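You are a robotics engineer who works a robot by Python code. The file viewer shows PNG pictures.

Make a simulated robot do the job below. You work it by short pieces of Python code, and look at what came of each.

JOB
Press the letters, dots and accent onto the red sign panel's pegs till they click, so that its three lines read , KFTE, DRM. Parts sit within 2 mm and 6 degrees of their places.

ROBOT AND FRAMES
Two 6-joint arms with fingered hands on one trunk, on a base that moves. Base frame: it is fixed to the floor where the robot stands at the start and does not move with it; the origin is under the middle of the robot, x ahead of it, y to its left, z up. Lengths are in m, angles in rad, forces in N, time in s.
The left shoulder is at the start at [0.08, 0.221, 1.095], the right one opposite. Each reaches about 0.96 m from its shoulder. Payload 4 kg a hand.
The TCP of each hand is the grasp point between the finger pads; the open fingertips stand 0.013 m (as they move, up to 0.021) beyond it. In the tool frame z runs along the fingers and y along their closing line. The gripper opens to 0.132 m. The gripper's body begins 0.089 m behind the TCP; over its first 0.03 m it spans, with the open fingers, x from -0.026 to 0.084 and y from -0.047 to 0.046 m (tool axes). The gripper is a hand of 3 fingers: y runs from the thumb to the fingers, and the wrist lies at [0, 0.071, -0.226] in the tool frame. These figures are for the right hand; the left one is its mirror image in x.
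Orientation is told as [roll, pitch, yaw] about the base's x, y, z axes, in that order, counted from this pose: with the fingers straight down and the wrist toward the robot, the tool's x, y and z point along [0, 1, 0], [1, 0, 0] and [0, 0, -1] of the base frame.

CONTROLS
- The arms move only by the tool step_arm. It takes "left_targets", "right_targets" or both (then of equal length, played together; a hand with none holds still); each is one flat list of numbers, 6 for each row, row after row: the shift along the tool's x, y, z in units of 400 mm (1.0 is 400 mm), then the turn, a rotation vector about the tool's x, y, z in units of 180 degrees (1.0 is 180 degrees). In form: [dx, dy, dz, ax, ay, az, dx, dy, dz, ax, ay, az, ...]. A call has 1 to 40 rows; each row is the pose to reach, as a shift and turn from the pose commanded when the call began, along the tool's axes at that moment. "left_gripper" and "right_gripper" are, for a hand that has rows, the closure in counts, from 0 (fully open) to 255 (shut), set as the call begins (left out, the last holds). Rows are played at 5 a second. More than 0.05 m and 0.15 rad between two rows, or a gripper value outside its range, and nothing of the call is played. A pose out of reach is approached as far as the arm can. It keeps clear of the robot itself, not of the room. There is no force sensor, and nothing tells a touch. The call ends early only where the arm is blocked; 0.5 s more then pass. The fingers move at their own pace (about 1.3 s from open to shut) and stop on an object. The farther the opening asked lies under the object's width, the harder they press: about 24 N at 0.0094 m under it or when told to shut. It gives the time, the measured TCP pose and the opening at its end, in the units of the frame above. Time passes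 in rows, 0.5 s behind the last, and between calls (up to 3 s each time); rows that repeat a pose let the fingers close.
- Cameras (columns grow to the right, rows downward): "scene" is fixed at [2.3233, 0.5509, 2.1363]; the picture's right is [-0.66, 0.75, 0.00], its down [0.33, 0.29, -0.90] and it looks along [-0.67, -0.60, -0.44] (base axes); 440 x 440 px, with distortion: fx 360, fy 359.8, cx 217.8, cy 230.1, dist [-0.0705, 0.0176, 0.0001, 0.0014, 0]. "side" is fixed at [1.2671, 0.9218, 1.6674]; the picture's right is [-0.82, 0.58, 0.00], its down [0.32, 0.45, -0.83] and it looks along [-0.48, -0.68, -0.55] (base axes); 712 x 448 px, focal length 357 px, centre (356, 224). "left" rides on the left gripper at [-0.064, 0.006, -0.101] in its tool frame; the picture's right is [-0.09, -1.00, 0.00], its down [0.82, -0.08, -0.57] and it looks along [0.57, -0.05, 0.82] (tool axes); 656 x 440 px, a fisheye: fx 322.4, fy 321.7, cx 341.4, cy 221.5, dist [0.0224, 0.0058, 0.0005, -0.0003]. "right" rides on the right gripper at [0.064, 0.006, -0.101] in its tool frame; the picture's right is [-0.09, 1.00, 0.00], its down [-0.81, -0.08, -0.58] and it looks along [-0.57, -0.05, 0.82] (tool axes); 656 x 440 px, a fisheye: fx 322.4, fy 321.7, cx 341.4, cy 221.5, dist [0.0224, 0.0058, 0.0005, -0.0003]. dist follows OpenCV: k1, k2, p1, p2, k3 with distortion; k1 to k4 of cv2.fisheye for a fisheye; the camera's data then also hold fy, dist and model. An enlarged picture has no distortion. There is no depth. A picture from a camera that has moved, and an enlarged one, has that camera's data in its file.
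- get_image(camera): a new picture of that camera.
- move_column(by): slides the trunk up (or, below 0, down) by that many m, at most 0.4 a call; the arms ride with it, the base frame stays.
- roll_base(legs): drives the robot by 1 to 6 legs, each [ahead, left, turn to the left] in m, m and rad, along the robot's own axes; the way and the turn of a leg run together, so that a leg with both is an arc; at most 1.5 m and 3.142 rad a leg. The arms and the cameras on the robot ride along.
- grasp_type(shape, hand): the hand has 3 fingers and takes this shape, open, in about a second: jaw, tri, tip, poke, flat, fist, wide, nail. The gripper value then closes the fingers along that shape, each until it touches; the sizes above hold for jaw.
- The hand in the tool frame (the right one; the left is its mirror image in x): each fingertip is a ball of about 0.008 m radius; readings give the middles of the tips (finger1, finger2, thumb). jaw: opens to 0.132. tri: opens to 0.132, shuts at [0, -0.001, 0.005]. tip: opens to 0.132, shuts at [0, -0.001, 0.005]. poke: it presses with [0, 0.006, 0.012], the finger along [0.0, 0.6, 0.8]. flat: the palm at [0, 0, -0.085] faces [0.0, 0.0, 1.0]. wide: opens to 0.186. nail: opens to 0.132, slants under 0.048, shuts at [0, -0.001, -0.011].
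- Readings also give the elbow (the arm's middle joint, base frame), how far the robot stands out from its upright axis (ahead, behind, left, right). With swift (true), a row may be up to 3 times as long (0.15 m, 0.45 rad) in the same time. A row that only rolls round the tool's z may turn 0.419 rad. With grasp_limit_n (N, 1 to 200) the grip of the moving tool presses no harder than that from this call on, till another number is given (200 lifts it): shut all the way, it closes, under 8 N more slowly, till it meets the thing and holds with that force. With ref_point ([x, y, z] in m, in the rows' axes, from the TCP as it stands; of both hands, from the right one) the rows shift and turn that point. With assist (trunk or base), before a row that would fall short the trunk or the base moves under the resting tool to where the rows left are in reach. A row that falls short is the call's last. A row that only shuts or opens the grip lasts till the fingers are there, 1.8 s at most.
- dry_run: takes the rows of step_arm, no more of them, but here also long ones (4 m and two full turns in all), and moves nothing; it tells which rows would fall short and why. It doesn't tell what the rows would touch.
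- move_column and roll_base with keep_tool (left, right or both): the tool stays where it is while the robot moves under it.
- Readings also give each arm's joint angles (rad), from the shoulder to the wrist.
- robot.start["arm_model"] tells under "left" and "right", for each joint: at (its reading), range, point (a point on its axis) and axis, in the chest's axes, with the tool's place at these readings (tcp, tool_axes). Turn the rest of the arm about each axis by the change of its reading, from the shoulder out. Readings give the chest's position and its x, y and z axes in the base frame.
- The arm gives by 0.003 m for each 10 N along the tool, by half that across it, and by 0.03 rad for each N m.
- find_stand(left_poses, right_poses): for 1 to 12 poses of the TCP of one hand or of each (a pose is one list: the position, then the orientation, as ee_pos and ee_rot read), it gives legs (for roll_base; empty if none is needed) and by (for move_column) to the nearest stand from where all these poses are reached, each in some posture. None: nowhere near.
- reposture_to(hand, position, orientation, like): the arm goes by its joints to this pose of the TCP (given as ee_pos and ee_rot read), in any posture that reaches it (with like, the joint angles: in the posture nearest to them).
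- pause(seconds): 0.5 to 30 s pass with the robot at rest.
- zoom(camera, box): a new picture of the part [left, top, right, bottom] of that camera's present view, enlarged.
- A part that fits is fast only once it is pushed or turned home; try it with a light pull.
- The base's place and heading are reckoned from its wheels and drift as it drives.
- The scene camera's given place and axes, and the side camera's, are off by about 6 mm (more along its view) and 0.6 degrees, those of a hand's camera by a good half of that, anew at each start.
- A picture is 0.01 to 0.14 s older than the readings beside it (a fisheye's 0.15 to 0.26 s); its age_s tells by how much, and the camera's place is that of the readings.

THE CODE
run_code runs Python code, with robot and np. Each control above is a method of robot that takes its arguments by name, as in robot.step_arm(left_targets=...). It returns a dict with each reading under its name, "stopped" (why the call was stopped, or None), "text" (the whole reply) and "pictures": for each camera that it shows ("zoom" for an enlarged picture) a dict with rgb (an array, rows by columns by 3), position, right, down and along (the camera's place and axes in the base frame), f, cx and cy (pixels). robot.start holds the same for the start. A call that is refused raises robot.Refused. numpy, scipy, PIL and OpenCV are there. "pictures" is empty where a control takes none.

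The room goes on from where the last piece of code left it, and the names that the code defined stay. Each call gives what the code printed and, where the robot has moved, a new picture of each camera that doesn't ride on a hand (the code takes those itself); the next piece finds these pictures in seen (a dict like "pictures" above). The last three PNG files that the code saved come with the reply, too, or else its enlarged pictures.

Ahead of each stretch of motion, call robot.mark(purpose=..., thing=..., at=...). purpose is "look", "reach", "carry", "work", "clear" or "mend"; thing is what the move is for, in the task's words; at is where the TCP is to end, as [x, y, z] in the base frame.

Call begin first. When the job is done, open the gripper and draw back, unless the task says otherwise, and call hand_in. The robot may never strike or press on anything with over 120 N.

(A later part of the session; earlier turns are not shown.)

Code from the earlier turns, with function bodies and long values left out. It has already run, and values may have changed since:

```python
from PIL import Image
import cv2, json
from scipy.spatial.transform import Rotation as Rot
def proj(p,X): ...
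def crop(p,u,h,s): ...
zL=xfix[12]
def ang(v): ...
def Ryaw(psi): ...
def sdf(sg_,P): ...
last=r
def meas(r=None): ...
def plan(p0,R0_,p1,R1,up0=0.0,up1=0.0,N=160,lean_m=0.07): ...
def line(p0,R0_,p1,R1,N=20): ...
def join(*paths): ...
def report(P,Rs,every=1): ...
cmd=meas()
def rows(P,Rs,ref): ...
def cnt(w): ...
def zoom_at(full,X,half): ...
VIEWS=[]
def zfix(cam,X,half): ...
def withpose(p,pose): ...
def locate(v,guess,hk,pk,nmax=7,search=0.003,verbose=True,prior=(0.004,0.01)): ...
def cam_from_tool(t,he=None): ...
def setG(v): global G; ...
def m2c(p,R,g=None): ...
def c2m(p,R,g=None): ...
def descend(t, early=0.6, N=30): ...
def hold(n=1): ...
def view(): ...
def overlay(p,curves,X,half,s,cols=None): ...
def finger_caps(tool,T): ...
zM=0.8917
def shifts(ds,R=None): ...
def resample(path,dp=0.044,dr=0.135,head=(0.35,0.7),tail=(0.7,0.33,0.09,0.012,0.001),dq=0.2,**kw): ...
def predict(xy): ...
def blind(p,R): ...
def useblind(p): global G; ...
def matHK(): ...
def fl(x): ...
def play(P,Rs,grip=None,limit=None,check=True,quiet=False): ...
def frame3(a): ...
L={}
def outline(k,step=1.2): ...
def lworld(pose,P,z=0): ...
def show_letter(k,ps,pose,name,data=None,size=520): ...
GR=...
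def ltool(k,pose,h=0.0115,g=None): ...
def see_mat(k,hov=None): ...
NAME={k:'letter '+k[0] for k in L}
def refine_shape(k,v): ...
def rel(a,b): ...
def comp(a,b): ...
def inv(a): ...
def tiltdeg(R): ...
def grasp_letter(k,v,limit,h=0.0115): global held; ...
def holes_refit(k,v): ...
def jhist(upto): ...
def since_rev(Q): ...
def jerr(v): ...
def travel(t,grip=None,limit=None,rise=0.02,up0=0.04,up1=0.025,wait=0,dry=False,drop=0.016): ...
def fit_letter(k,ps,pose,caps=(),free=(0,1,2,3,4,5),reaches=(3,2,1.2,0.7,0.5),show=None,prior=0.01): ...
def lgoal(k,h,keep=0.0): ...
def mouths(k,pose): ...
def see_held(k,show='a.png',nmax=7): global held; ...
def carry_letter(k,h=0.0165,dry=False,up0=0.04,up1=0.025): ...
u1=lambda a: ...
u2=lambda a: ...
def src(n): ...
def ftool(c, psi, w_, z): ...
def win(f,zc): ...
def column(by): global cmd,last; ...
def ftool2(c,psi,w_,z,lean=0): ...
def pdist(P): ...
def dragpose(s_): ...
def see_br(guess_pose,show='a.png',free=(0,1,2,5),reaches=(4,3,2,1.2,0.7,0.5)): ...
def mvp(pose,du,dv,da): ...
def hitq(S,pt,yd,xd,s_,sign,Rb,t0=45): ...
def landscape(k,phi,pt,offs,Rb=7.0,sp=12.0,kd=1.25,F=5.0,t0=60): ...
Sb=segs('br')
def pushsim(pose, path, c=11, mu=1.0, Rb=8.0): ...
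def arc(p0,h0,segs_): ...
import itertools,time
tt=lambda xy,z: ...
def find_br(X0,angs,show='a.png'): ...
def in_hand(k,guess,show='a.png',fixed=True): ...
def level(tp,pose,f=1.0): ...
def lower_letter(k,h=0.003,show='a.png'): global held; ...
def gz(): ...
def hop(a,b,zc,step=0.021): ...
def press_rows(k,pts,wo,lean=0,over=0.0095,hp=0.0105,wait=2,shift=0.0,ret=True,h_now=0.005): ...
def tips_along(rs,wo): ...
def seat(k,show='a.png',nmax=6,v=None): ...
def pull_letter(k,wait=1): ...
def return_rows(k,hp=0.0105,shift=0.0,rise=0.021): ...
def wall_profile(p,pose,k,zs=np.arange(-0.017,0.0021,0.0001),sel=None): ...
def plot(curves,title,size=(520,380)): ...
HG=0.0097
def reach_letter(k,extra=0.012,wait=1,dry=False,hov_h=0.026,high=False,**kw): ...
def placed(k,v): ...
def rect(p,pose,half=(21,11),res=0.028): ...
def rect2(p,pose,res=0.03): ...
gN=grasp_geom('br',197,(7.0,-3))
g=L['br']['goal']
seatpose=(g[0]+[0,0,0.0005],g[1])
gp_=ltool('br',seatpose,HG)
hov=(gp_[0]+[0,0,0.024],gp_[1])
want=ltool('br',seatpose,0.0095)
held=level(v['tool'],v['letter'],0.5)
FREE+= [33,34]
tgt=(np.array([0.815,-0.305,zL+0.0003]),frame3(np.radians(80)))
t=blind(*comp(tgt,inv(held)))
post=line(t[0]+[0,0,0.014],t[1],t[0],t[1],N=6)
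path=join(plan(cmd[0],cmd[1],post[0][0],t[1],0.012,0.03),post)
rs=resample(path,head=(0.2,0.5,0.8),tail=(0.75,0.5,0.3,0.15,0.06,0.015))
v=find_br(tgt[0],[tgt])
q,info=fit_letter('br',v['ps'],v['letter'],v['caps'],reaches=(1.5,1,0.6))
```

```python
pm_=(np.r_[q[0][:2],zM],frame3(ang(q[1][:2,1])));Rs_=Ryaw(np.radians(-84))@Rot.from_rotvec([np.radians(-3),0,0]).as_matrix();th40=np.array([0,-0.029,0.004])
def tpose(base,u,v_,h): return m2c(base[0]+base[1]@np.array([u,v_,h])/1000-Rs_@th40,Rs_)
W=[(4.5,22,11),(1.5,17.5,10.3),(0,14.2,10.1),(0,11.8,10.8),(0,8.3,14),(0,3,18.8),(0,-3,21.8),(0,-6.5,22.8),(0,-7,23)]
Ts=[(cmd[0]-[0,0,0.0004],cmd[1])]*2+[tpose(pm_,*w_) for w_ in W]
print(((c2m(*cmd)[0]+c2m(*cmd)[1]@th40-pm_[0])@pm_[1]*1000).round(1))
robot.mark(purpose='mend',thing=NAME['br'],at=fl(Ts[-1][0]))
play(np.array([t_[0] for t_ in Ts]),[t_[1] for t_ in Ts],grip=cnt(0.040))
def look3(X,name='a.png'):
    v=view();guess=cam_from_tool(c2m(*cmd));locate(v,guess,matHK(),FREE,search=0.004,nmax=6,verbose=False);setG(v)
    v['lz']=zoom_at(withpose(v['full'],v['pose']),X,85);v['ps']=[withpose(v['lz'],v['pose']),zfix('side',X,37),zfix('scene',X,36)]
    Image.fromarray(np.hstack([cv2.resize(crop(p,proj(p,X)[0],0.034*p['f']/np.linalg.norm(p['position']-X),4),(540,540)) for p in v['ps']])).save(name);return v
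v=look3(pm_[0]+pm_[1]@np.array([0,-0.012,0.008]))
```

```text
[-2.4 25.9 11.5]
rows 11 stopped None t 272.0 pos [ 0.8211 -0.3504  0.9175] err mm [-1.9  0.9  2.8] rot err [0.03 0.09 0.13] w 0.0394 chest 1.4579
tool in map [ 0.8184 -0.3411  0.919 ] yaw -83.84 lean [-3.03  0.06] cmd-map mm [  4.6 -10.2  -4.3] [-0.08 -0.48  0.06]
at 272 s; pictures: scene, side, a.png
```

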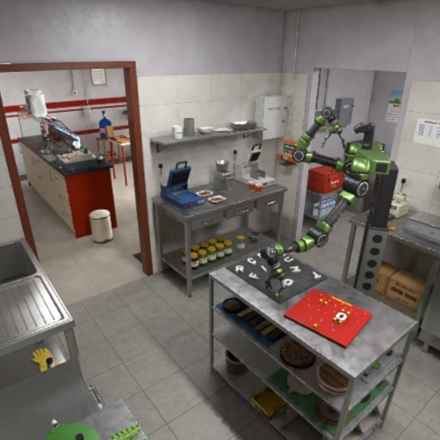

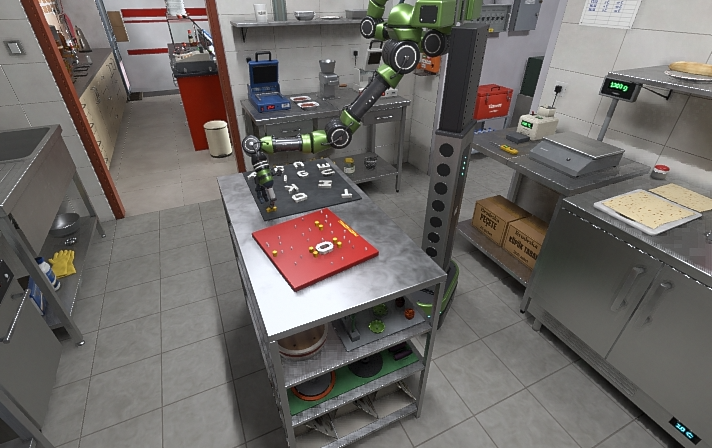

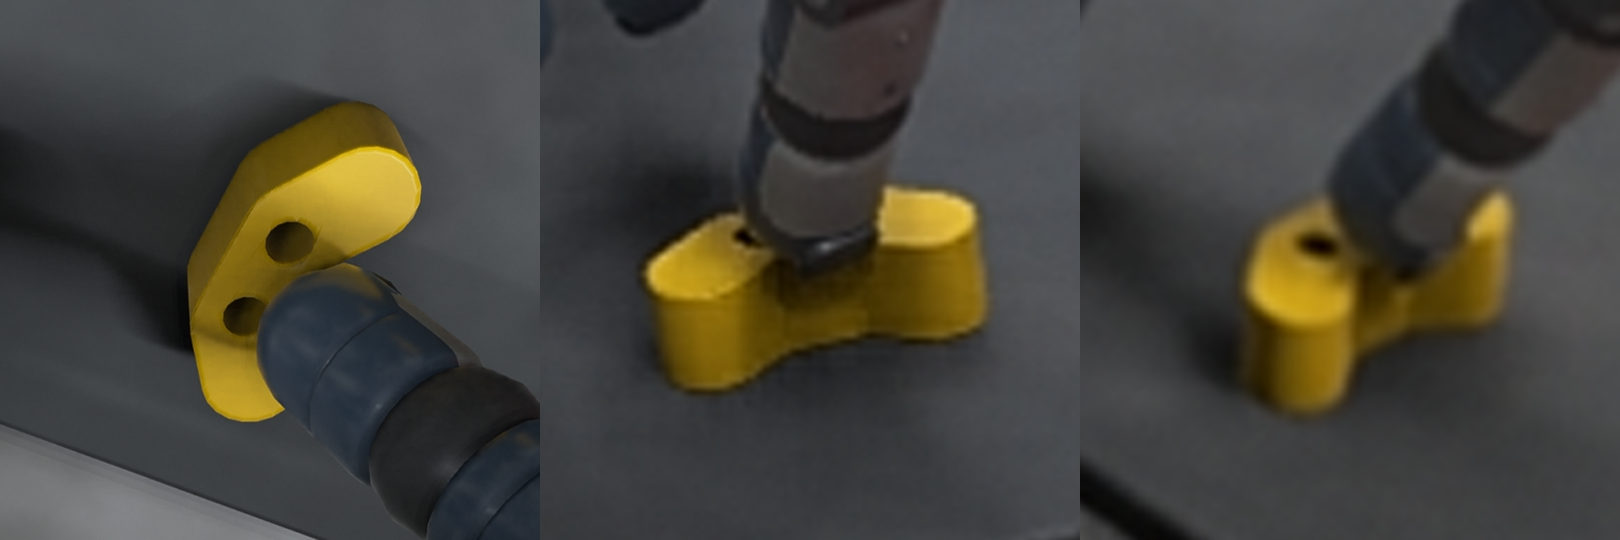

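```python
U,V=np.meshgrid(np.arange(-21,21,0.1),np.arange(-10,9,0.1));Q=np.dstack([U,V]);m=(sdf(Sb,Q)[0]<0)&(np.linalg.norm(Q-L['br']['holes'][0],axis=2)>2.77)&(np.linalg.norm(Q-L['br']['holes'][1],axis=2)>2.77)
cgv=V[m].mean();rho2=V[m].var()+14**2/12;print(cgv,rho2)
def sim2d(H,mu,speed,lead,zeta,hp=10.5,mup=1.0,stop=6.0,T=None,dt=5e-5):
    H,mu,speed,lead,zeta=[np.array(a,float) for a in np.broadcast_arrays(H,mu,speed,lead,zeta)];n=H.size;H,mu,speed,lead,zeta=[a.ravel() for a in(H,mu,speed,lead,zeta)]
    fr=np.where(lead>0,cgv+9,8-cgv);bk=np.where(lead>0,8-cgv,cgv+9);pw=np.where(lead>0,3-cgv,cgv+9-1.0)   # lead>0: convex side first
    X=np.c_[np.full(n,-1.5),np.full(n,7.0)];th=np.zeros(n);Vv=np.c_[speed,0*speed];om=np.zeros(n);g_=9810.;k_=2.5e5;c_=2*zeta*np.sqrt(k_)
    px=X[:,0]-pw-8;t=0;T=T or 0.75;cx=np.stack([fr,fr,-bk,-bk],1);cz=np.array([-7,7,7,-7.])[None]+0*cx
    def con(r,nn,pen,vo,mu_):
        vp=Vv+np.c_[-om*r[:,1],om*r[:,0]]-vo;vn=(vp*nn).sum(1);tt=np.c_[-nn[:,1],nn[:,0]];vt=(vp*tt).sum(1)
        N=np.where(pen>0,np.clip(k_*pen-c_*vn,0,None),0);Ft=-np.clip(vt*2000,-mu_*N,mu_*N);F=N[:,None]*nn+Ft[:,None]*tt;return F,r[:,0]*F[:,1]-r[:,1]*F[:,0]
    up=np.tile([0,1.],(n,1));z0=np.zeros((n,2))
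    while t<T:
        c,s_=np.cos(th),np.sin(th);F=np.c_[0*th,np.full(n,-g_)];M=0*th
        for j in range(4):
            r=np.c_[c*cx[:,j]-s_*cz[:,j],s_*cx[:,j]+c*cz[:,j]];P=X+r
            f,m_=con(r,up,-H-P[:,1],z0,mu);F+=f;M+=m_
            ins=(P[:,0]<0)&(P[:,1]<0);side=-P[:,0]<-P[:,1]
            f,m_=con(r,np.where(side[:,None],[1.,0],[0,1.]),np.where(ins,np.minimum(-P[:,0],-P[:,1]),-1),z0,mu);F+=f;M+=m_
        r=-X;lx=c*r[:,0]+s_*r[:,1];lz=-s_*r[:,0]+c*r[:,1];D=np.stack([fr-lx,lx+bk,7-lz,lz+7],1);j=D.argmin(1);ln=np.array([[-1,0],[1,0],[0,-1],[0,1.]])[j]
        f,m_=con(r,np.c_[c*ln[:,0]-s_*ln[:,1],s_*ln[:,0]+c*ln[:,1]],D.min(1),z0,mu);F+=f;M+=m_
        mv=px<-pw-8+stop;px=px+np.where(mv,speed*dt,0);r=np.c_[px,np.full(n,hp)]-X;lx=c*r[:,0]+s_*r[:,1];lz=-s_*r[:,0]+c*r[:,1];qx=np.clip(lx,-pw,fr);qz=np.clip(lz,-7,7);d=np.hypot(qx-lx,qz-lz)+1e-9;ln=np.c_[qx-lx,qz-lz]/d[:,None]
        f,m_=con(np.c_[c*qx-s_*qz,s_*qx+c*qz],np.c_[c*ln[:,0]-s_*ln[:,1],s_*ln[:,0]+c*ln[:,1]],(8-d)*0.2,np.c_[np.where(mv,speed,0),0*px],mup);F+=f;M+=m_
        Vv=Vv+F*dt;om=om+M/rho2*dt;X=X+Vv*dt;th=th+om*dt;t+=dt
    return -np.degrees(th),X[:,0]
mus=np.array([0.3,0.4,0.5,0.65,0.8]);sp=np.array([20,40,80,150]);t_0=time.time()
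Hh,Ld,Ze,Sp,Mu=np.meshgrid([8,21],[1,-1],[0.35,1.0],sp,mus,indexing='ij')
a_,x_=sim2d(Hh,Mu,Sp,Ld,Ze);a_=a_.reshape(Hh.shape);x_=x_.reshape(Hh.shape)
for i,H_ in enumerate((8,21)):
  for j,l_ in enumerate(('convex first','tips first')):
    for z in range(2):
        print(H_,l_,'damping',(0.35,1.0)[z]);[print('    v',sp[n],a_[i,j,z,n].round(0),x_[i,j,z,n].round(0)) for n in range(4)]
print(time.time()-t_0)
```

```text
-0.5772462050417436 34.7697848738012
8 convex first damping 0.35
    v 20 [90. 90. 90. 90. 90.] [16. 14. 11. 10.  9.]
    v 40 [90. 90. 90. 90. 90.] [16. 14. 11. 10.  9.]
    v 80 [90. 90. 90. 90. 90.] [16. 14. 11. 10. 10.]
    v 150 [90. 90. 90. 90. 90.] [17. 16. 13. 12. 12.]
8 convex first damping 1.0
    v 20 [90. 90. 90. 90. 90.] [16. 13. 12. 10.  9.]
    v 40 [90. 90. 90. 90. 90.] [16. 13. 12. 10.  9.]
    v 80 [90. 90. 90. 90. 90.] [16. 14. 12. 10. 10.]
    v 150 [90. 90. 90. 90. 90.] [17. 15. 14. 12. 11.]
8 tips first damping 0.35
    v 20 [90. 90. 90. 90. 90.] [16. 13. 12. 11. 11.]
    v 40 [90. 90. 90. 90. 90.] [16. 14. 13. 12. 13.]
    v 80 [90. 90. 90. 90. 90.] [17. 15. 15. 13. 14.]
    v 150 [90. 90. 90. 90. 90.] [19. 17. 17. 16. 16.]
8 tips first damping 1.0
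    v 20 [90. 90. 90. 90. 90.] [16. 14. 12. 11. 11.]
    v 40 [90. 90. 90. 90. 90.] [16. 14. 14. 12. 13.]
    v 80 [90. 90. 90. 90. 90.] [17. 15. 15. 13. 13.]
    v 150 [90. 90. 90. 90. 90.] [19. 17. 16. 15. 15.]
21 convex first damping 0.35
    v 20 [90. 90. 90. 90. 90.] [12. 10.  7.  7.  8.]
    v 40 [90. 90. 90. 90. 90.] [10.  9.  7.  7.  7.]
    v 80 [90. 90. 90. 90. 90.] [10.  7.  7.  7.  7.]
    v 150 [90. 90. 90. 90. 90.] [12.  9.  9.  9.  9.]
21 convex first damping 1.0
    v 20 [90. 90. 90. 90. 90.] [12. 10.  7.  7.  7.]
    v 40 [90. 90. 90. 90. 90.] [11. 10.  7.  7.  7.]
    v 80 [90. 90. 90. 90. 90.] [11.  8.  8.  8.  8.]
    v 150 [90. 90. 90. 90. 90.] [12.  8.  8.  9.  9.]
21 tips first damping 0.35
    v 20 [90. 90. 90. 90. 90.] [10.  7.  7.  7.  7.]
    v 40 [90. 90. 90. 90. 90.] [9. 7. 7. 9. 7.]
    v 80 [90. 90. 90. 90. 90.] [10.  9. 11. 10.  9.]
    v 150 [ 90.  90.  90. 180. 180.] [11. 13. 13. 29. 29.]
21 tips first damping 1.0
    v 20 [90. 90. 90. 90. 90.] [11.  9.  7.  7.  7.]
    v 40 [90. 90. 90. 90. 90.] [11.  8.  9.  9.  7.]
    v 80 [90. 90. 90. 90. 90.] [11. 11. 10. 10.  8.]
    v 150 [90. 90. 90. 90. 90.] [12. 12. 12. 13. 13.]
16.600793600082397
at 272 s; pictures: none, as the robot has not moved
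```

```python
def simflat(case,mu,mup,speed,h0,slope,dist,dt=5e-5,zeta=0.7,T=0.6,soft=0.02):
    mu,mup,speed,h0,slope=[np.array(a,float).ravel() for a in np.broadcast_arrays(mu,mup,speed,h0,slope)];n=mu.size
    # body box: x from -bk to fr, z from -lo to hi; the pusher meets the box x>-pw, z<ht
    fr,bk,lo,hi,pw,ht={'flat_thumb':(cgv+9,8-cgv,7,7,3-cgv,7),'flat_tips':(cgv+9,8-cgv,7,7,7.7-cgv,7),'back':(7,7,cgv+9,8-cgv,7,7.5-cgv),'arch':(7,7,8-cgv,cgv+9,7,cgv+9)}[case]
    X=np.c_[np.zeros(n),np.full(n,lo)];th=np.zeros(n);Vv=np.zeros((n,2));om=np.zeros(n);k_=2.5e5;c_=2*zeta*np.sqrt(k_);Pp=np.c_[np.full(n,-pw-8.2),h0];dirn=np.c_[np.cos(np.radians(slope)),np.sin(np.radians(slope))];t=0
    cx=[fr,fr,-bk,-bk];cz=[-lo,hi,hi,-lo];up=np.tile([0,1.],(n,1));z0=np.zeros((n,2))
    def con(r,nn,pen,vo,mu_,kk=1.0):
        vp=Vv+np.c_[-om*r[:,1],om*r[:,0]]-vo;vn=(vp*nn).sum(1);tt=np.c_[-nn[:,1],nn[:,0]];vt=(vp*tt).sum(1)
        N=np.where(pen>0,np.clip(k_*kk*pen-c_*np.sqrt(kk)*vn,0,None),0);Ft=-np.clip(vt*2000,-mu_*N,mu_*N);F=N[:,None]*nn+Ft[:,None]*tt;return F,r[:,0]*F[:,1]-r[:,1]*F[:,0]
    while t<T:
        c,s_=np.cos(th),np.sin(th);F=np.c_[0*th,np.full(n,-9810.)];M=0*th
        for j in range(4):
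            r=np.c_[c*cx[j]-s_*cz[j],s_*cx[j]+c*cz[j]];f,m_=con(r,up,-(X+r)[:,1],z0,mu);F+=f;M+=m_
        vp=dirn*(speed*np.clip((dist-(Pp[:,0]+pw+8.2))/6,0,1)**0.5)[:,None];Pp=Pp+vp*dt;r=Pp-X;lx=c*r[:,0]+s_*r[:,1];lz=-s_*r[:,0]+c*r[:,1];qx=np.clip(lx,-pw,fr);qz=np.clip(lz,-lo,ht);d=np.hypot(qx-lx,qz-lz)+1e-9;ln=np.c_[qx-lx,qz-lz]/d[:,None]
        f,m_=con(np.c_[c*qx-s_*qz,s_*qx+c*qz],np.c_[c*ln[:,0]-s_*ln[:,1],s_*ln[:,0]+c*ln[:,1]],8-d,vp,mup,soft);F+=f;M+=m_
        Vv=Vv+F*dt;om=om+M/rho2*dt;X=X+Vv*dt;th=th+om*dt;t+=dt
    return -np.degrees(th),X[:,0]
mus=[0.2,0.3,0.4,0.5,0.6,0.8]
Mp,Mu=np.meshgrid([0.6,1.0,1.5],mus,indexing='ij');print('first scoop as played',simflat('flat_thumb',Mu,Mp,35,11.2,36,18,T=0.95)[0].reshape(Mu.shape).round(0))
for case,hs in(('flat_thumb',(10.5,12.5)),('back',(12,15)),('arch',(12,15.5))):
    Hh,Sl,Sp,Mp,Mu=np.meshgrid(hs,[0,20,35],[60,130,220],[0.7,1.3],mus[:5],indexing='ij');a_,x_=simflat(case,Mu,Mp,Sp,Hh,Sl,22);a_=(a_.reshape(Mu.shape)/90).round(0).astype(int)
    print(case)
    for i,h_ in enumerate(hs):
        for j,sl in enumerate((0,20,35)): print('  h',h_,'slope',sl,' | '.join(' '.join(''.join(str(abs(x)) for x in r) for r in a_[i,j,n]) for n in range(3)))
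```

```text
first scoop as played [[ 0.  0.  0.  0. 47. 47.]
 [ 0.  0.  0. 34. 48. 48.]
 [ 0.  0.  0. 47. 48. 48.]]
flat_thumb
  h 10.5 slope 0 00000 00000 | 00000 00000 | 00000 00000
  h 10.5 slope 20 00001 00001 | 00001 00011 | 00011 00011
  h 10.5 slope 35 00001 00011 | 00011 00011 | 00111 01111
  h 12.5 slope 0 00000 00000 | 00000 00000 | 00000 00000
  h 12.5 slope 20 00011 00011 | 00011 00011 | 00111 00111
  h 12.5 slope 35 00000 00000 | 00000 00000 | 00111 01111
back
  h 12 slope 0 00000 00000 | 00000 00000 | 00000 00000
  h 12 slope 20 00111 00111 | 00111 01111 | 01111 01111
  h 12 slope 35 00111 01111 | 01111 01111 | 01111 11111
  h 15 slope 0 00000 00000 | 00000 00000 | 00000 00000
  h 15 slope 20 00111 01111 | 01111 01111 | 01111 01111
  h 15 slope 35 01111 01111 | 01111 01111 | 11111 11111
arch
  h 12 slope 0 00000 00000 | 00000 00000 | 00000 00000
  h 12 slope 20 00111 00111 | 00111 01111 | 01111 01111
  h 12 slope 35 00111 01111 | 01111 01111 | 11111 11111
  h 15.5 slope 0 00000 00000 | 00000 00000 | 00000 00000
  h 15.5 slope 20 01111 01111 | 01111 01111 | 01111 01111
  h 15.5 slope 35 01111 01111 | 01111 01111 | 11111 11111
at 272 s; pictures: none, as the robot has not moved
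```

```python
def simflick(case,mu,mup,v0,h0,gap,slope,tau,soft,dt=5e-5,zeta=0.7,T=0.75):
    mu,mup,v0,h0,gap,slope,tau,soft=[np.array(a,float).ravel() for a in np.broadcast_arrays(mu,mup,v0,h0,gap,slope,tau,soft)];n=mu.size
    fr,bk,lo,hi,pw,ht={'flat_thumb':(cgv+9,8-cgv,7,7,3-cgv,7),'back':(7,7,cgv+9,8-cgv,7,3-cgv),'back_arms':(7,7,cgv+9,8-cgv,7,7.5-cgv)}[case]
    X=np.c_[np.zeros(n),np.full(n,lo)];th=np.zeros(n);Vv=np.zeros((n,2));om=np.zeros(n);k_=2.5e5;c_=2*zeta*np.sqrt(k_);P0=np.c_[-pw-8-gap,h0];dirn=np.c_[np.cos(np.radians(slope)),np.sin(np.radians(slope))];t=0
    cx=[fr,fr,-bk,-bk];cz=[-lo,hi,hi,-lo];up=np.tile([0,1.],(n,1));z0=np.zeros((n,2));sx=np.zeros(n);sv=np.zeros(n)
    def con(r,nn,pen,vo,mu_,kk=1.0):
        vp=Vv+np.c_[-om*r[:,1],om*r[:,0]]-vo;vn=(vp*nn).sum(1);tt=np.c_[-nn[:,1],nn[:,0]];vt=(vp*tt).sum(1)
        N=np.where(pen>0,np.clip(k_*kk*pen-c_*np.sqrt(kk)*vn,0,None),0);Ft=-np.clip(vt*2000,-mu_*N,mu_*N);F=N[:,None]*nn+Ft[:,None]*tt;return F,r[:,0]*F[:,1]-r[:,1]*F[:,0]
    while t<T:
        c,s_=np.cos(th),np.sin(th);F=np.c_[0*th,np.full(n,-9810.)];M=0*th
        for j in range(4):
            r=np.c_[c*cx[j]-s_*cz[j],s_*cx[j]+c*cz[j]];f,m_=con(r,up,-(X+r)[:,1],z0,mu);F+=f;M+=m_
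        sv=sv+((v0*min(t,0.2)-sx)/tau**2-2*sv/tau)*dt;sx=sx+sv*dt
        vp=dirn*sv[:,None];r=P0+dirn*sx[:,None]-X;lx=c*r[:,0]+s_*r[:,1];lz=-s_*r[:,0]+c*r[:,1];qx=np.clip(lx,-pw,fr);qz=np.clip(lz,-lo,ht);d=np.hypot(qx-lx,qz-lz)+1e-9;ln=np.c_[qx-lx,qz-lz]/d[:,None]
        f,m_=con(np.c_[c*qx-s_*qz,s_*qx+c*qz],np.c_[c*ln[:,0]-s_*ln[:,1],s_*ln[:,0]+c*ln[:,1]],8-d,vp,mup,soft);F+=f;M+=m_
        Vv=Vv+F*dt;om=om+M/rho2*dt;X=X+Vv*dt;th=th+om*dt;t+=dt
    return -np.degrees(th),X[:,0]
for case in('flat_thumb','back'):
    V0,Sl,Gp,Ta,Mp,Mu=np.meshgrid([245,450,740],[25,33,41],[0.5,3],[0.06,0.11],[0.7,1.3],[0.2,0.3,0.4,0.5],indexing='ij')
    a_,x_=simflick(case,Mu,Mp,V0,9.8,Gp,Sl,Ta,0.1);a_=(a_.reshape(Mu.shape)/90).round(0).astype(int);x_=x_.reshape(Mu.shape);print(case,'(gap 0.5: quick arm, slow arm | gap 3: ...), each: pad 0.7, pad 1.3 over ground 0.2..0.5')
    for i,v0 in enumerate((245,450,740)):
        for j,sl in enumerate((25,33,41)): print('  v',v0,'slope',sl,' || '.join(' | '.join(' '.join(''.join(str(abs(x)) for x in r) for r in a_[i,j,g_,t_]) for t_ in range(2)) for g_ in range(2)),'x max',x_[i,j].max().round(0))
```

```text
flat_thumb (gap 0.5: quick arm, slow arm | gap 3: ...), each: pad 0.7, pad 1.3 over ground 0.2..0.5
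  v 245 slope 25 0000 0001 | 0000 0001 || 0001 0001 | 0001 0001 x max 25.0
  v 245 slope 33 0000 0001 | 0000 0001 || 0001 0001 | 0001 0001 x max 20.0
  v 245 slope 41 0000 0000 | 0000 0000 || 0000 0000 | 0000 0000 x max 9.0
  v 450 slope 25 0001 0011 | 0001 0001 || 0011 0011 | 0001 0011 x max 30.0
  v 450 slope 33 0001 0011 | 0000 0001 || 0011 0011 | 0001 0011 x max 23.0
  v 450 slope 41 0000 0001 | 0000 0000 || 0000 0000 | 0000 0000 x max 17.0
  v 740 slope 25 0011 0111 | 0001 0011 || 0011 0111 | 0011 0011 x max 46.0
  v 740 slope 33 0011 0111 | 0001 0011 || 0111 0111 | 0011 0011 x max 29.0
  v 740 slope 41 0001 0011 | 0000 0001 || 0011 0111 | 0000 0000 x max 18.0
back (gap 0.5: quick arm, slow arm | gap 3: ...), each: pad 0.7, pad 1.3 over ground 0.2..0.5
  v 245 slope 25 0011 0111 | 0011 0111 || 0011 0111 | 0011 0111 x max 26.0
  v 245 slope 33 0011 0111 | 0011 0111 || 0011 0111 | 0011 0111 x max 22.0
  v 245 slope 41 0011 0111 | 0011 0111 || 0011 0111 | 0011 0111 x max 19.0
  v 450 slope 25 0111 1111 | 0011 0111 || 0111 1111 | 0011 0111 x max 36.0
  v 450 slope 33 0111 1111 | 0011 0111 || 0111 1111 | 0111 0111 x max 28.0
  v 450 slope 41 0011 0111 | 0011 0111 || 0111 0111 | 0111 0111 x max 19.0
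  v 740 slope 25 0111 1111 | 0011 1111 || 1111 1111 | 0111 1111 x max 44.0
  v 740 slope 33 0111 1111 | 0011 0111 || 1111 1111 | 0111 1111 x max 29.0
  v 740 slope 41 0111 1111 | 0011 0111 || 1111 1111 | 0111 0111 x max 22.0
at 272 s; pictures: none, as the robot has not moved
```

```python
caps=finger_caps(v['tool'],last['left_fingertips']);best=[]
for dv_ in(-8,-11,-14):
    q,info=fit_letter('br',v['ps'],mvp((np.r_[pm_[0][:2],zL],pm_[1]),0,dv_,0),caps,free=(0,1,5),reaches=(3,2,1.2,0.7));best.append((-sum(a+b for a,b in info['n']),q,info))
best.sort(key=lambda o:o[0]);q=best[0][1];print(q[0],np.degrees(ang(q[1][:2,1])),best[0][2])
pm_=(np.r_[q[0][:2],zM],q[1]);a_=np.degrees(ang(q[1][:2,1]))
Rs_=Ryaw(np.radians(a_-180))@Rot.from_rotvec([np.radians(-3),0,0]).as_matrix()
print(((c2m(*cmd)[0]+c2m(*cmd)[1]@th40-pm_[0])@pm_[1]*1000).round(1))
R_end=Rs_;R_0=c2m(*cmd)[1];rv=Rot.from_matrix(R_end@R_0.T).as_rotvec();Ts=[]
for f,w_ in((0.2,(0,6,24)),(0.55,(0,11,22.5)),(0.9,(0,14.5,18)),(1,(0,14.5,13)),(1,(0,13.8,10.2)),(1,(0,13.6,9.7)),(1,(0,13.6,9.7))):
    Rs_=Rot.from_rotvec(rv*f).as_matrix()@R_0;Ts.append(tpose(pm_,*w_))
play(np.array([t_[0] for t_ in Ts]),[t_[1] for t_ in Ts])
v=find_br(q[0],[q]);q=v['letter']
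print('thumb in part',((v['tool'][0]+v['tool'][1]@np.array(last['left_fingertips'][2])-np.r_[q[0][:2],zM])@q[1]*1000).round(1))
```

```text
[ 0.8137 -0.317   0.9055] 79.91606394156217 {'n': [(63, 47), (56, 7), (45, 21)], 'res': [0.08, 0.34, 0.22], 'grow': [-0.13, -0.0, 0.09, -0.41, 0.1, -0.01]}
[ 0.7  4.7 21.8]
rows 7 stopped None t 273.5 pos [ 0.814  -0.341   0.9041] err mm [-1.6  1.1  1.5] rot err [ 0.15 -0.23  0.02] w 0.0393 chest 1.4579
nothing seen
tool in map [ 0.8111 -0.3319  0.9069] yaw -100.08 lean [-2.95  0.53] cmd-map mm [  4.6 -10.2  -4.3] [-0.08 -0.48  0.06]
0 [ 0.8149 -0.3165  0.9055] 80.3 {'n': [(64, 55), (45, 16), (53, 56)], 'res': [0.04, 0.18, 0.17], 'grow': [0.02, -0.02, 0.06, -0.11, 0.07, 0.07]}
thumb in part [-1.4 13.   9.2]
at 274 s; pictures: scene, side, a.png
```

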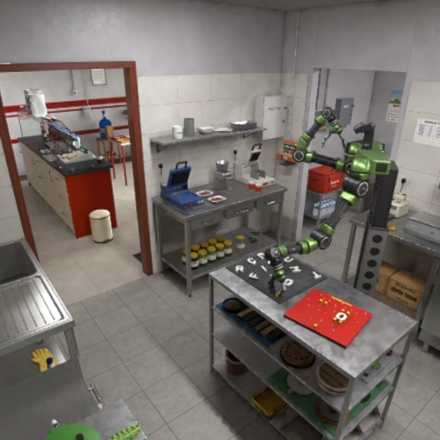

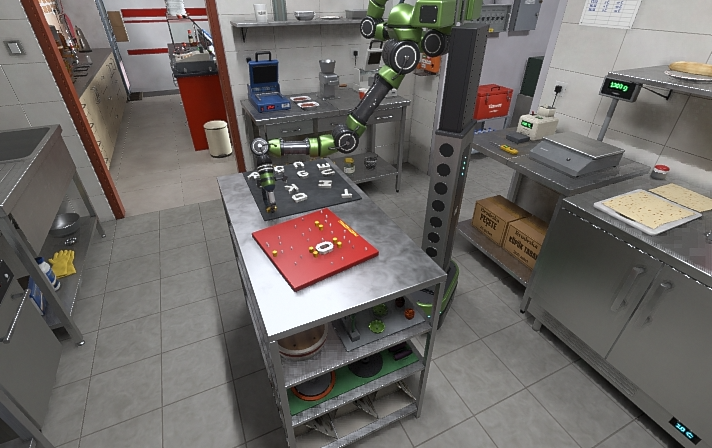

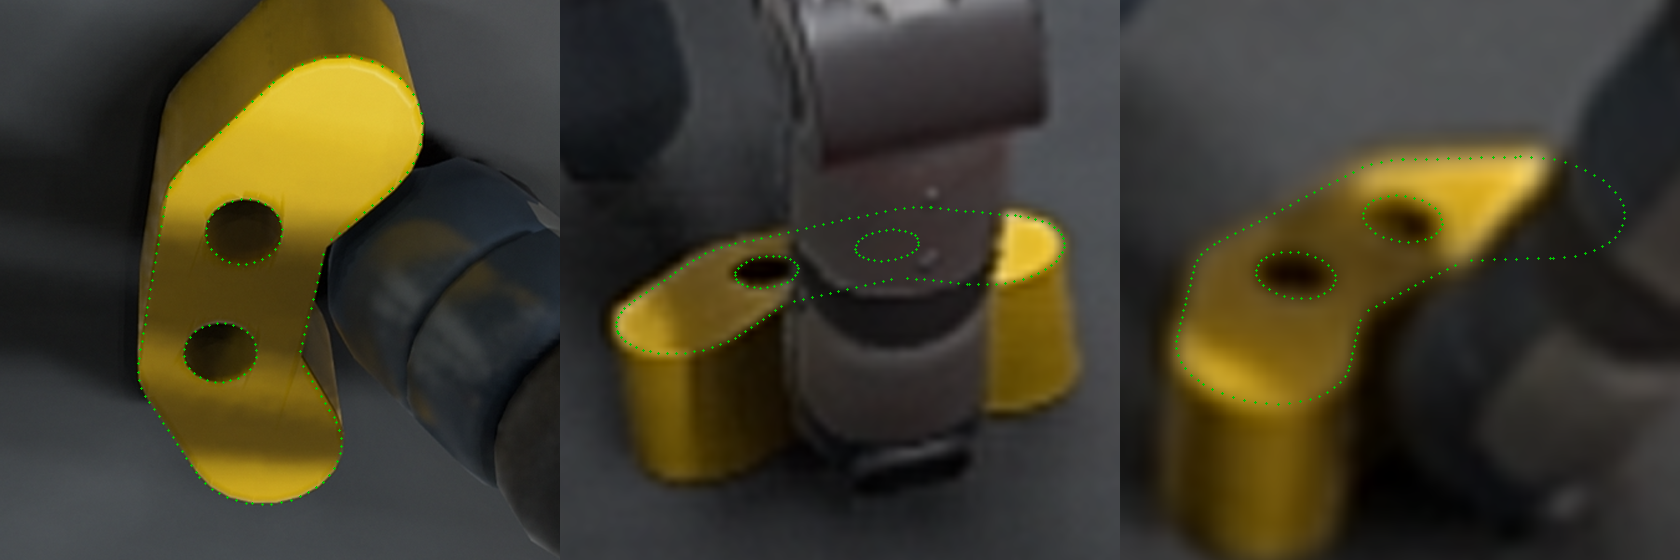

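```python
def flick(fw,slope=29,ln=0.14,end=(0.03,0.03)):
    global cmd,last
    d=fw*np.cos(np.radians(slope))+np.array([0,0,np.sin(np.radians(slope))]);e_=cmd[0]+fw*end[0]+[0,0,end[1]]
    P_=np.array([cmd[0]+d*ln,(cmd[0]+d*ln)*0.25+e_*0.75,e_,e_]);R_=[cmd[1]]*4;rw=rows(P_,R_,cmd)
    dr=robot.dry_run(left_targets=rw)['text']
    if 'would fall short' in dr: print(dr);raise RuntimeError('dry')
    r=robot.step_arm(left_targets=rw,swift=True);last=r;cmd=(P_[-1],R_[-1]);print(r['stopped'],r['clock'],((meas()[0]-cmd[0])*1000).round(1),r['chest position'])
fw=-q[1][:,1]
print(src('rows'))
robot.mark(purpose='mend',thing=NAME['br'],at=fl(cmd[0]+fw*0.03+[0,0,0.03]))
flick(fw)
v=look3(np.r_[q[0][:2],zM+0.008]+fw*0.018)
```

```text
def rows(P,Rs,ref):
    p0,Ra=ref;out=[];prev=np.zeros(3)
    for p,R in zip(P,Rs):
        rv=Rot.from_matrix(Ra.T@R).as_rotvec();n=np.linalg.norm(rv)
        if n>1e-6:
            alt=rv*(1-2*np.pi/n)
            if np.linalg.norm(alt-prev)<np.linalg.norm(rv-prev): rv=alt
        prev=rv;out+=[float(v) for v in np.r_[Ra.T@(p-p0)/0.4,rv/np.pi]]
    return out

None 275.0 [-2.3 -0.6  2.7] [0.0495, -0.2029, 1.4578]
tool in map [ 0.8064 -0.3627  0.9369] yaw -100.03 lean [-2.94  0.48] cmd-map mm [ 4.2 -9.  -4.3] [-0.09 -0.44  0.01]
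at 275 s; pictures: scene, side, a.png
```

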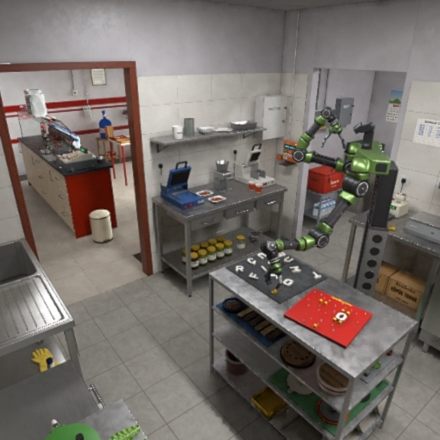

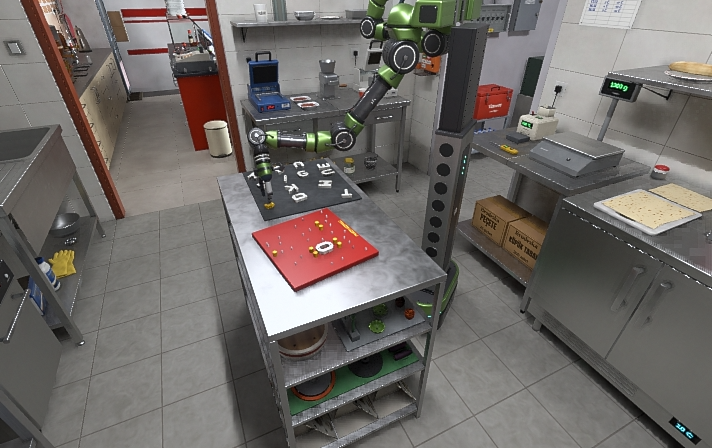

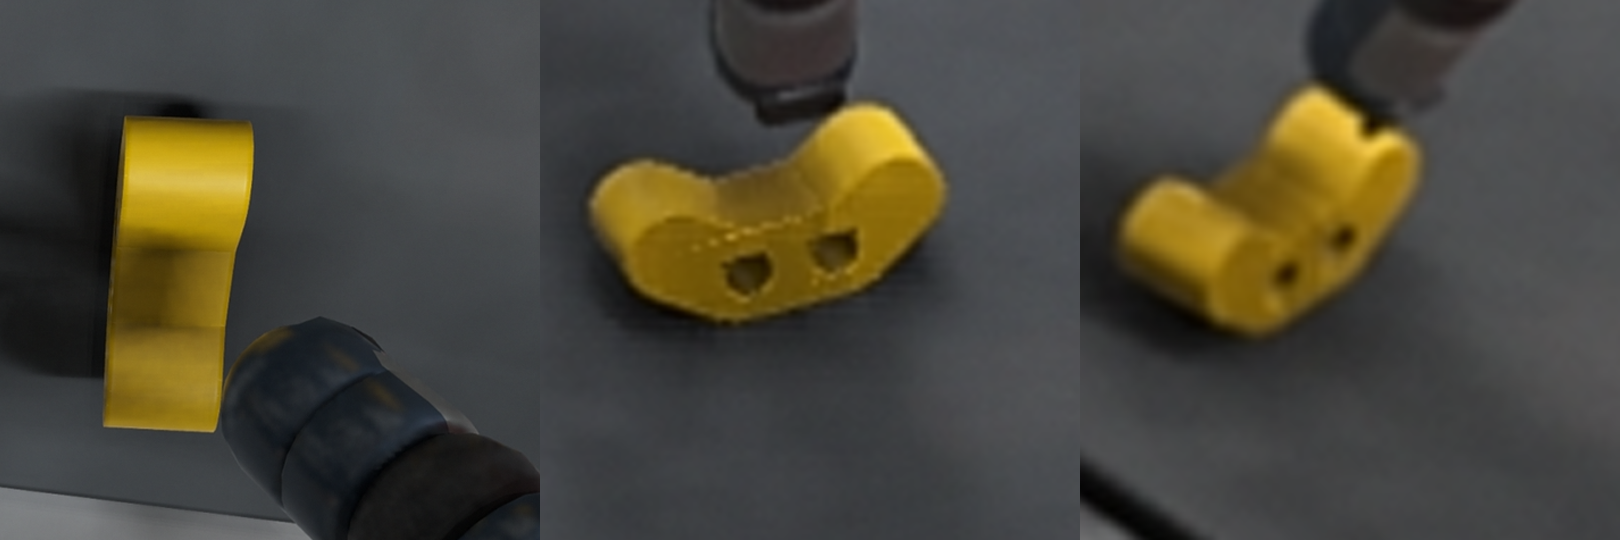

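```python
n_=np.r_[q[1][:2,1],0];M_=np.c_[np.cross([0,0,1.],n_),[0,0,1.],n_];caps=finger_caps(v['tool'],last['left_fingertips']);best=[]
for d_ in(0.019,0.023,0.027,0.031):
    q2,info=fit_letter('br',v['ps'][1:],(np.r_[(q[0]-n_*d_)[:2],zM+0.0095],M_),caps,free=(0,1,5),reaches=(3,2,1.2,0.7));best.append((-sum(a+b for a,b in info['n']),q2,info))
best.sort(key=lambda o:o[0]);q2=best[0][1];print(q2[0],np.degrees(ang(q2[1][:2,2])),best[0][2],(q2[0]-q[0])@q[1]*1000)
p=v['ps'][0];Po,_=outline('br',0.8)
im=overlay(p,[proj(p,lworld(q2,Po)),proj(p,lworld(q2,Po,-0.014))],q2[0]-n_*0.007,200,2) 
im=cv2.resize(p['rgb'],None,fx=1.4,fy=1.4)
for z_,c_ in((0,(255,0,255)),(-0.014,(0,255,0))):
    for u in proj(p,lworld(q2,Po,z_)): cv2.circle(im,tuple(((u+0.5)*1.4).astype(int)),1,c_,-1)
Image.fromarray(im).save('b.png');show_letter('br',v['ps'][1:],q2,'a.png')
```

```text
[ 0.8117 -0.3408  0.9012] 84.6929118380686 {'n': [(63, 56), (64, 56)], 'res': [0.21, 0.16], 'grow': [0.17, -0.1, 0.15, 0.09]} [  0.9962 -24.4322  -4.2702]
at 275 s; pictures: b.png, a.png
```

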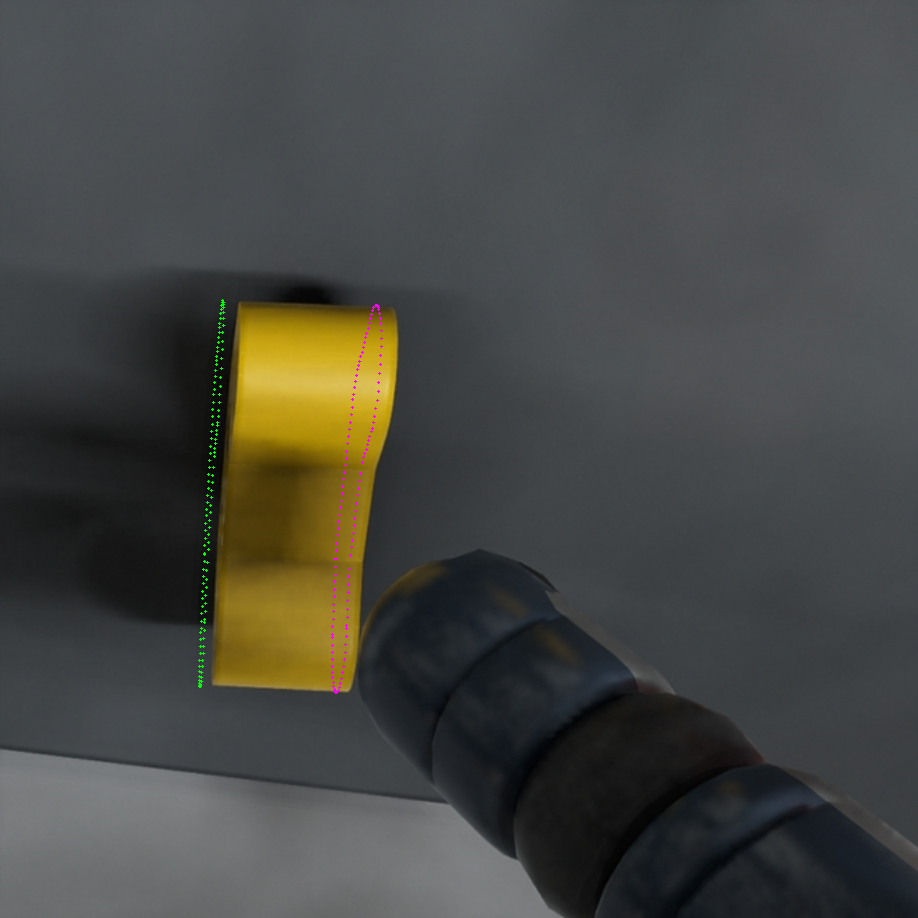

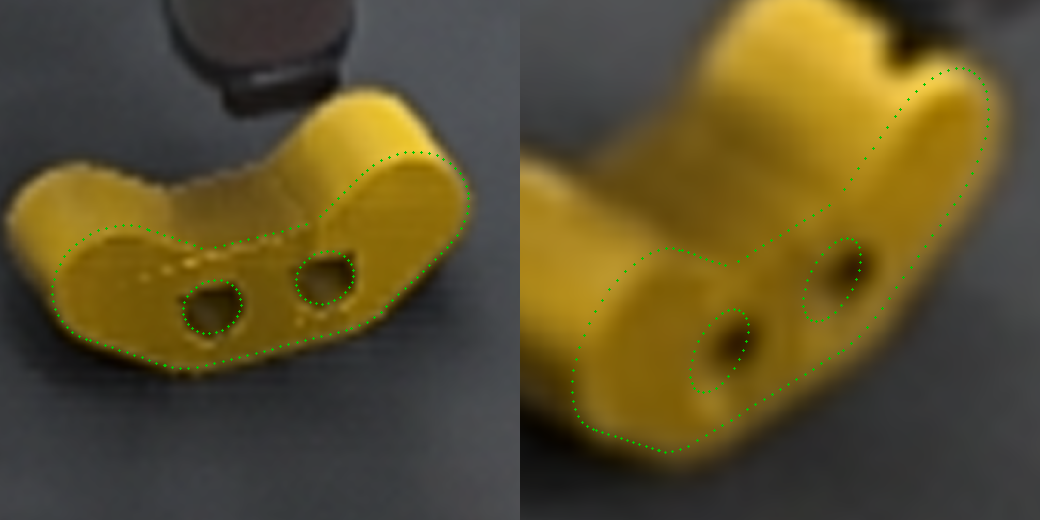

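```python
def holecrop(p,pose,hc,half=6.5,res=0.05,gain=1400):
    U,V=np.meshgrid(np.arange(-half,half,res),np.arange(half,-half,-res));uv=proj(p,lworld(pose,np.c_[U.ravel(),V.ravel()]+hc)).reshape(U.shape+(2,)).astype(np.float32)
    if uv.min()<0 or uv[...,0].max()>p['rgb'].shape[1] or uv[...,1].max()>p['rgb'].shape[0]: return None
    im=cv2.remap(p['rgb'].astype(np.float32),uv[...,0],uv[...,1],cv2.INTER_CUBIC)[...,:2].mean(-1);m=((np.hypot(U,V)>3.3)&(np.hypot(U,V)<5.5)).astype(np.float32)
    bg=cv2.GaussianBlur(im*m,(0,0),18)/(cv2.GaussianBlur(m,(0,0),18)+1e-6);return np.clip(170+(im/(bg+1)-1)*gain,0,255).astype(np.uint8)
ims=[]
for k_ in ['O','D','K','F','R','G','M','T','E','C','I']:
    c=[]
    for x in VIEWS:
        if 'pose' not in x or (k_=='O' and x['r']['clock']>236): continue
        for z in x.get('z',[]):
            p=withpose(z,x['pose'])
            for j in(0,1):
                X=lworld(L[k_]['mat'],L[k_]['holes'][j:j+1])[0];d=X-p['position'];rg=np.linalg.norm(d)
                if d@p['along']>0.03 and any(o[0]==('h',k_,j) for o in x.get('ob',[])): c.append((-p['f']/rg*(abs(d[2])/rg),j,p))
    c.sort(key=lambda o:o[0]);n=0
    for sc,j,p in c:
        im=holecrop(p,L[k_]['mat'],L[k_]['holes'][j])
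        if im is None: continue
        im=np.dstack([im]*3);cv2.putText(im,'%s%d %.0f'%(k_,j,-sc/1000),(3,16),0,0.55,(255,0,0),2);ims.append(im);n+=1
        if n==2:break
while len(ims)%6:ims.append(ims[-1]*0)
Image.fromarray(np.vstack([np.hstack(ims[i:i+6]) for i in range(0,len(ims),6)])).save('cmp.png')
ims=[]
for x in [VIEWS[56]]+[[x for x in VIEWS if 'lz' in x and abs(x['r']['clock']-t_)<0.06][0] for t_ in(260.4,268.4,273.5)]:
    p=withpose(x['lz'],x['pose']);q3,info=fit_letter('br',[p],x['letter'],finger_caps(x['tool'],x['r']['left_fingertips']),reaches=(2.5,1.5,1,0.6,0.5));im=np.dstack([rect2(p,q3)]*3);cv2.putText(im,'t %.0f'%x['r']['clock'],(5,22),0,0.7,(255,0,0),2);ims.append(im)
Image.fromarray(np.vstack([np.hstack(ims[i:i+2]) for i in(0,2)])).save('cmp2.png')
```

```text
at 275 s; pictures: cmp.png, cmp2.png
```

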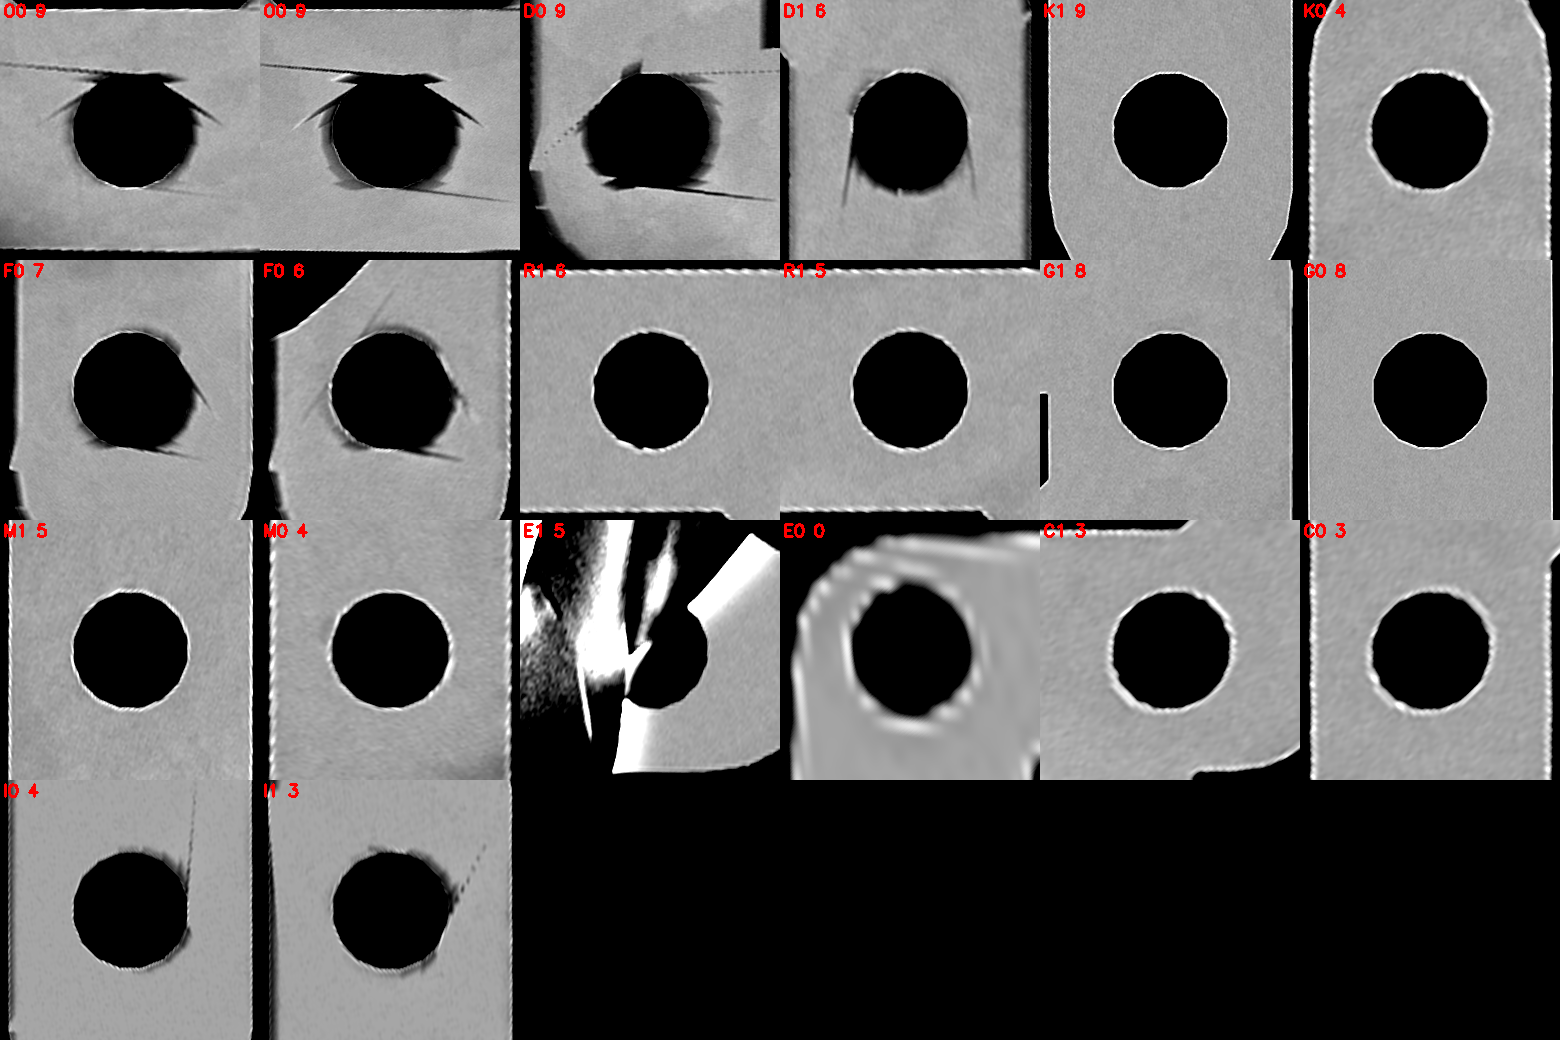

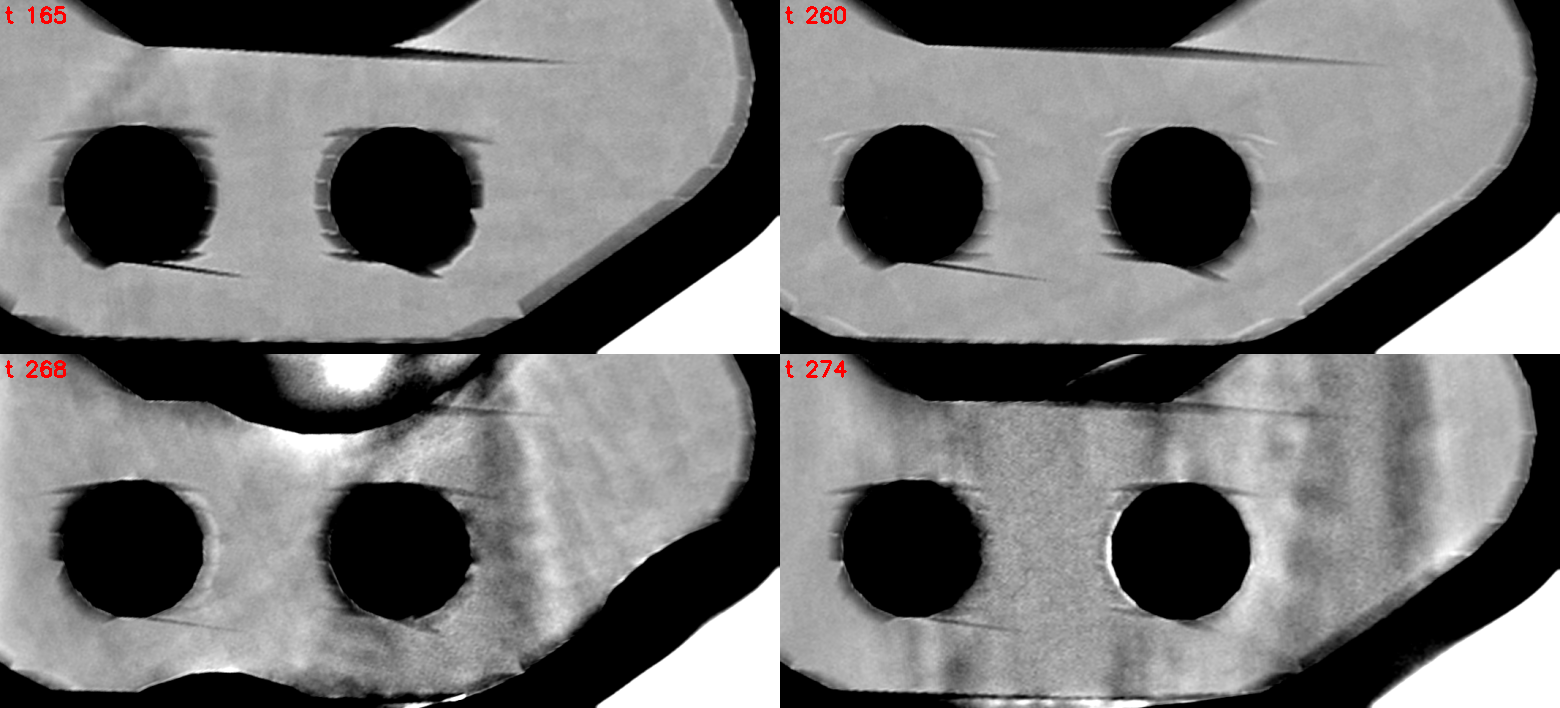

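```python
n_=q2[1][:,2]*[1,1,0];n_/=np.linalg.norm(n_);front=np.r_[(q2[0]+n_*0.0014-n_*0.014)[:2],zM];an_=np.degrees(ang(n_))
Rf=Ryaw(np.radians(an_-180))@Rot.from_rotvec([np.radians(2),0,0]).as_matrix();f40=np.array([0,0.028,0.0048])
R_0=c2m(*cmd)[1];rv=Rot.from_matrix(Rf@R_0.T).as_rotvec();Ts=[]
print('fingers now',((c2m(*cmd)[0]+R_0@f40-front)@np.c_[n_,[0,0,1]]*1000).round(1))
for f,d_,h_ in((0.2,-33,42),(0.55,-22,36),(0.9,-14,26),(1,-11.5,16),(1,-11,11.5),(1,-11,10.8),(1,-11,10.8)):
    R_=Rot.from_rotvec(rv*f).as_matrix()@R_0;Ts.append(m2c(front+n_*d_/1000+[0,0,h_/1000]-R_@f40,R_))
robot.mark(purpose='mend',thing=NAME['br'],at=fl(Ts[-1][0]))
play(np.array([t_[0] for t_ in Ts]),[t_[1] for t_ in Ts])
v=look3(front+n_*0.007+[0,0,0.009])
```

```text
fingers now [-37.9  41.9]
rows 7 stopped None t 276.5 pos [ 0.8156 -0.3447  0.9056] err mm [-0.7  0.9  1.6] rot err [ 0.08  0.27 -0.28] w 0.0393 chest 1.458
nothing seen
tool in map [ 0.8121 -0.3366  0.9083] yaw -95.31 lean [ 1.99 -0.18] cmd-map mm [ 4.2 -9.  -4.3] [-0.09 -0.44  0.01]
at 277 s; pictures: scene, side, a.png
```

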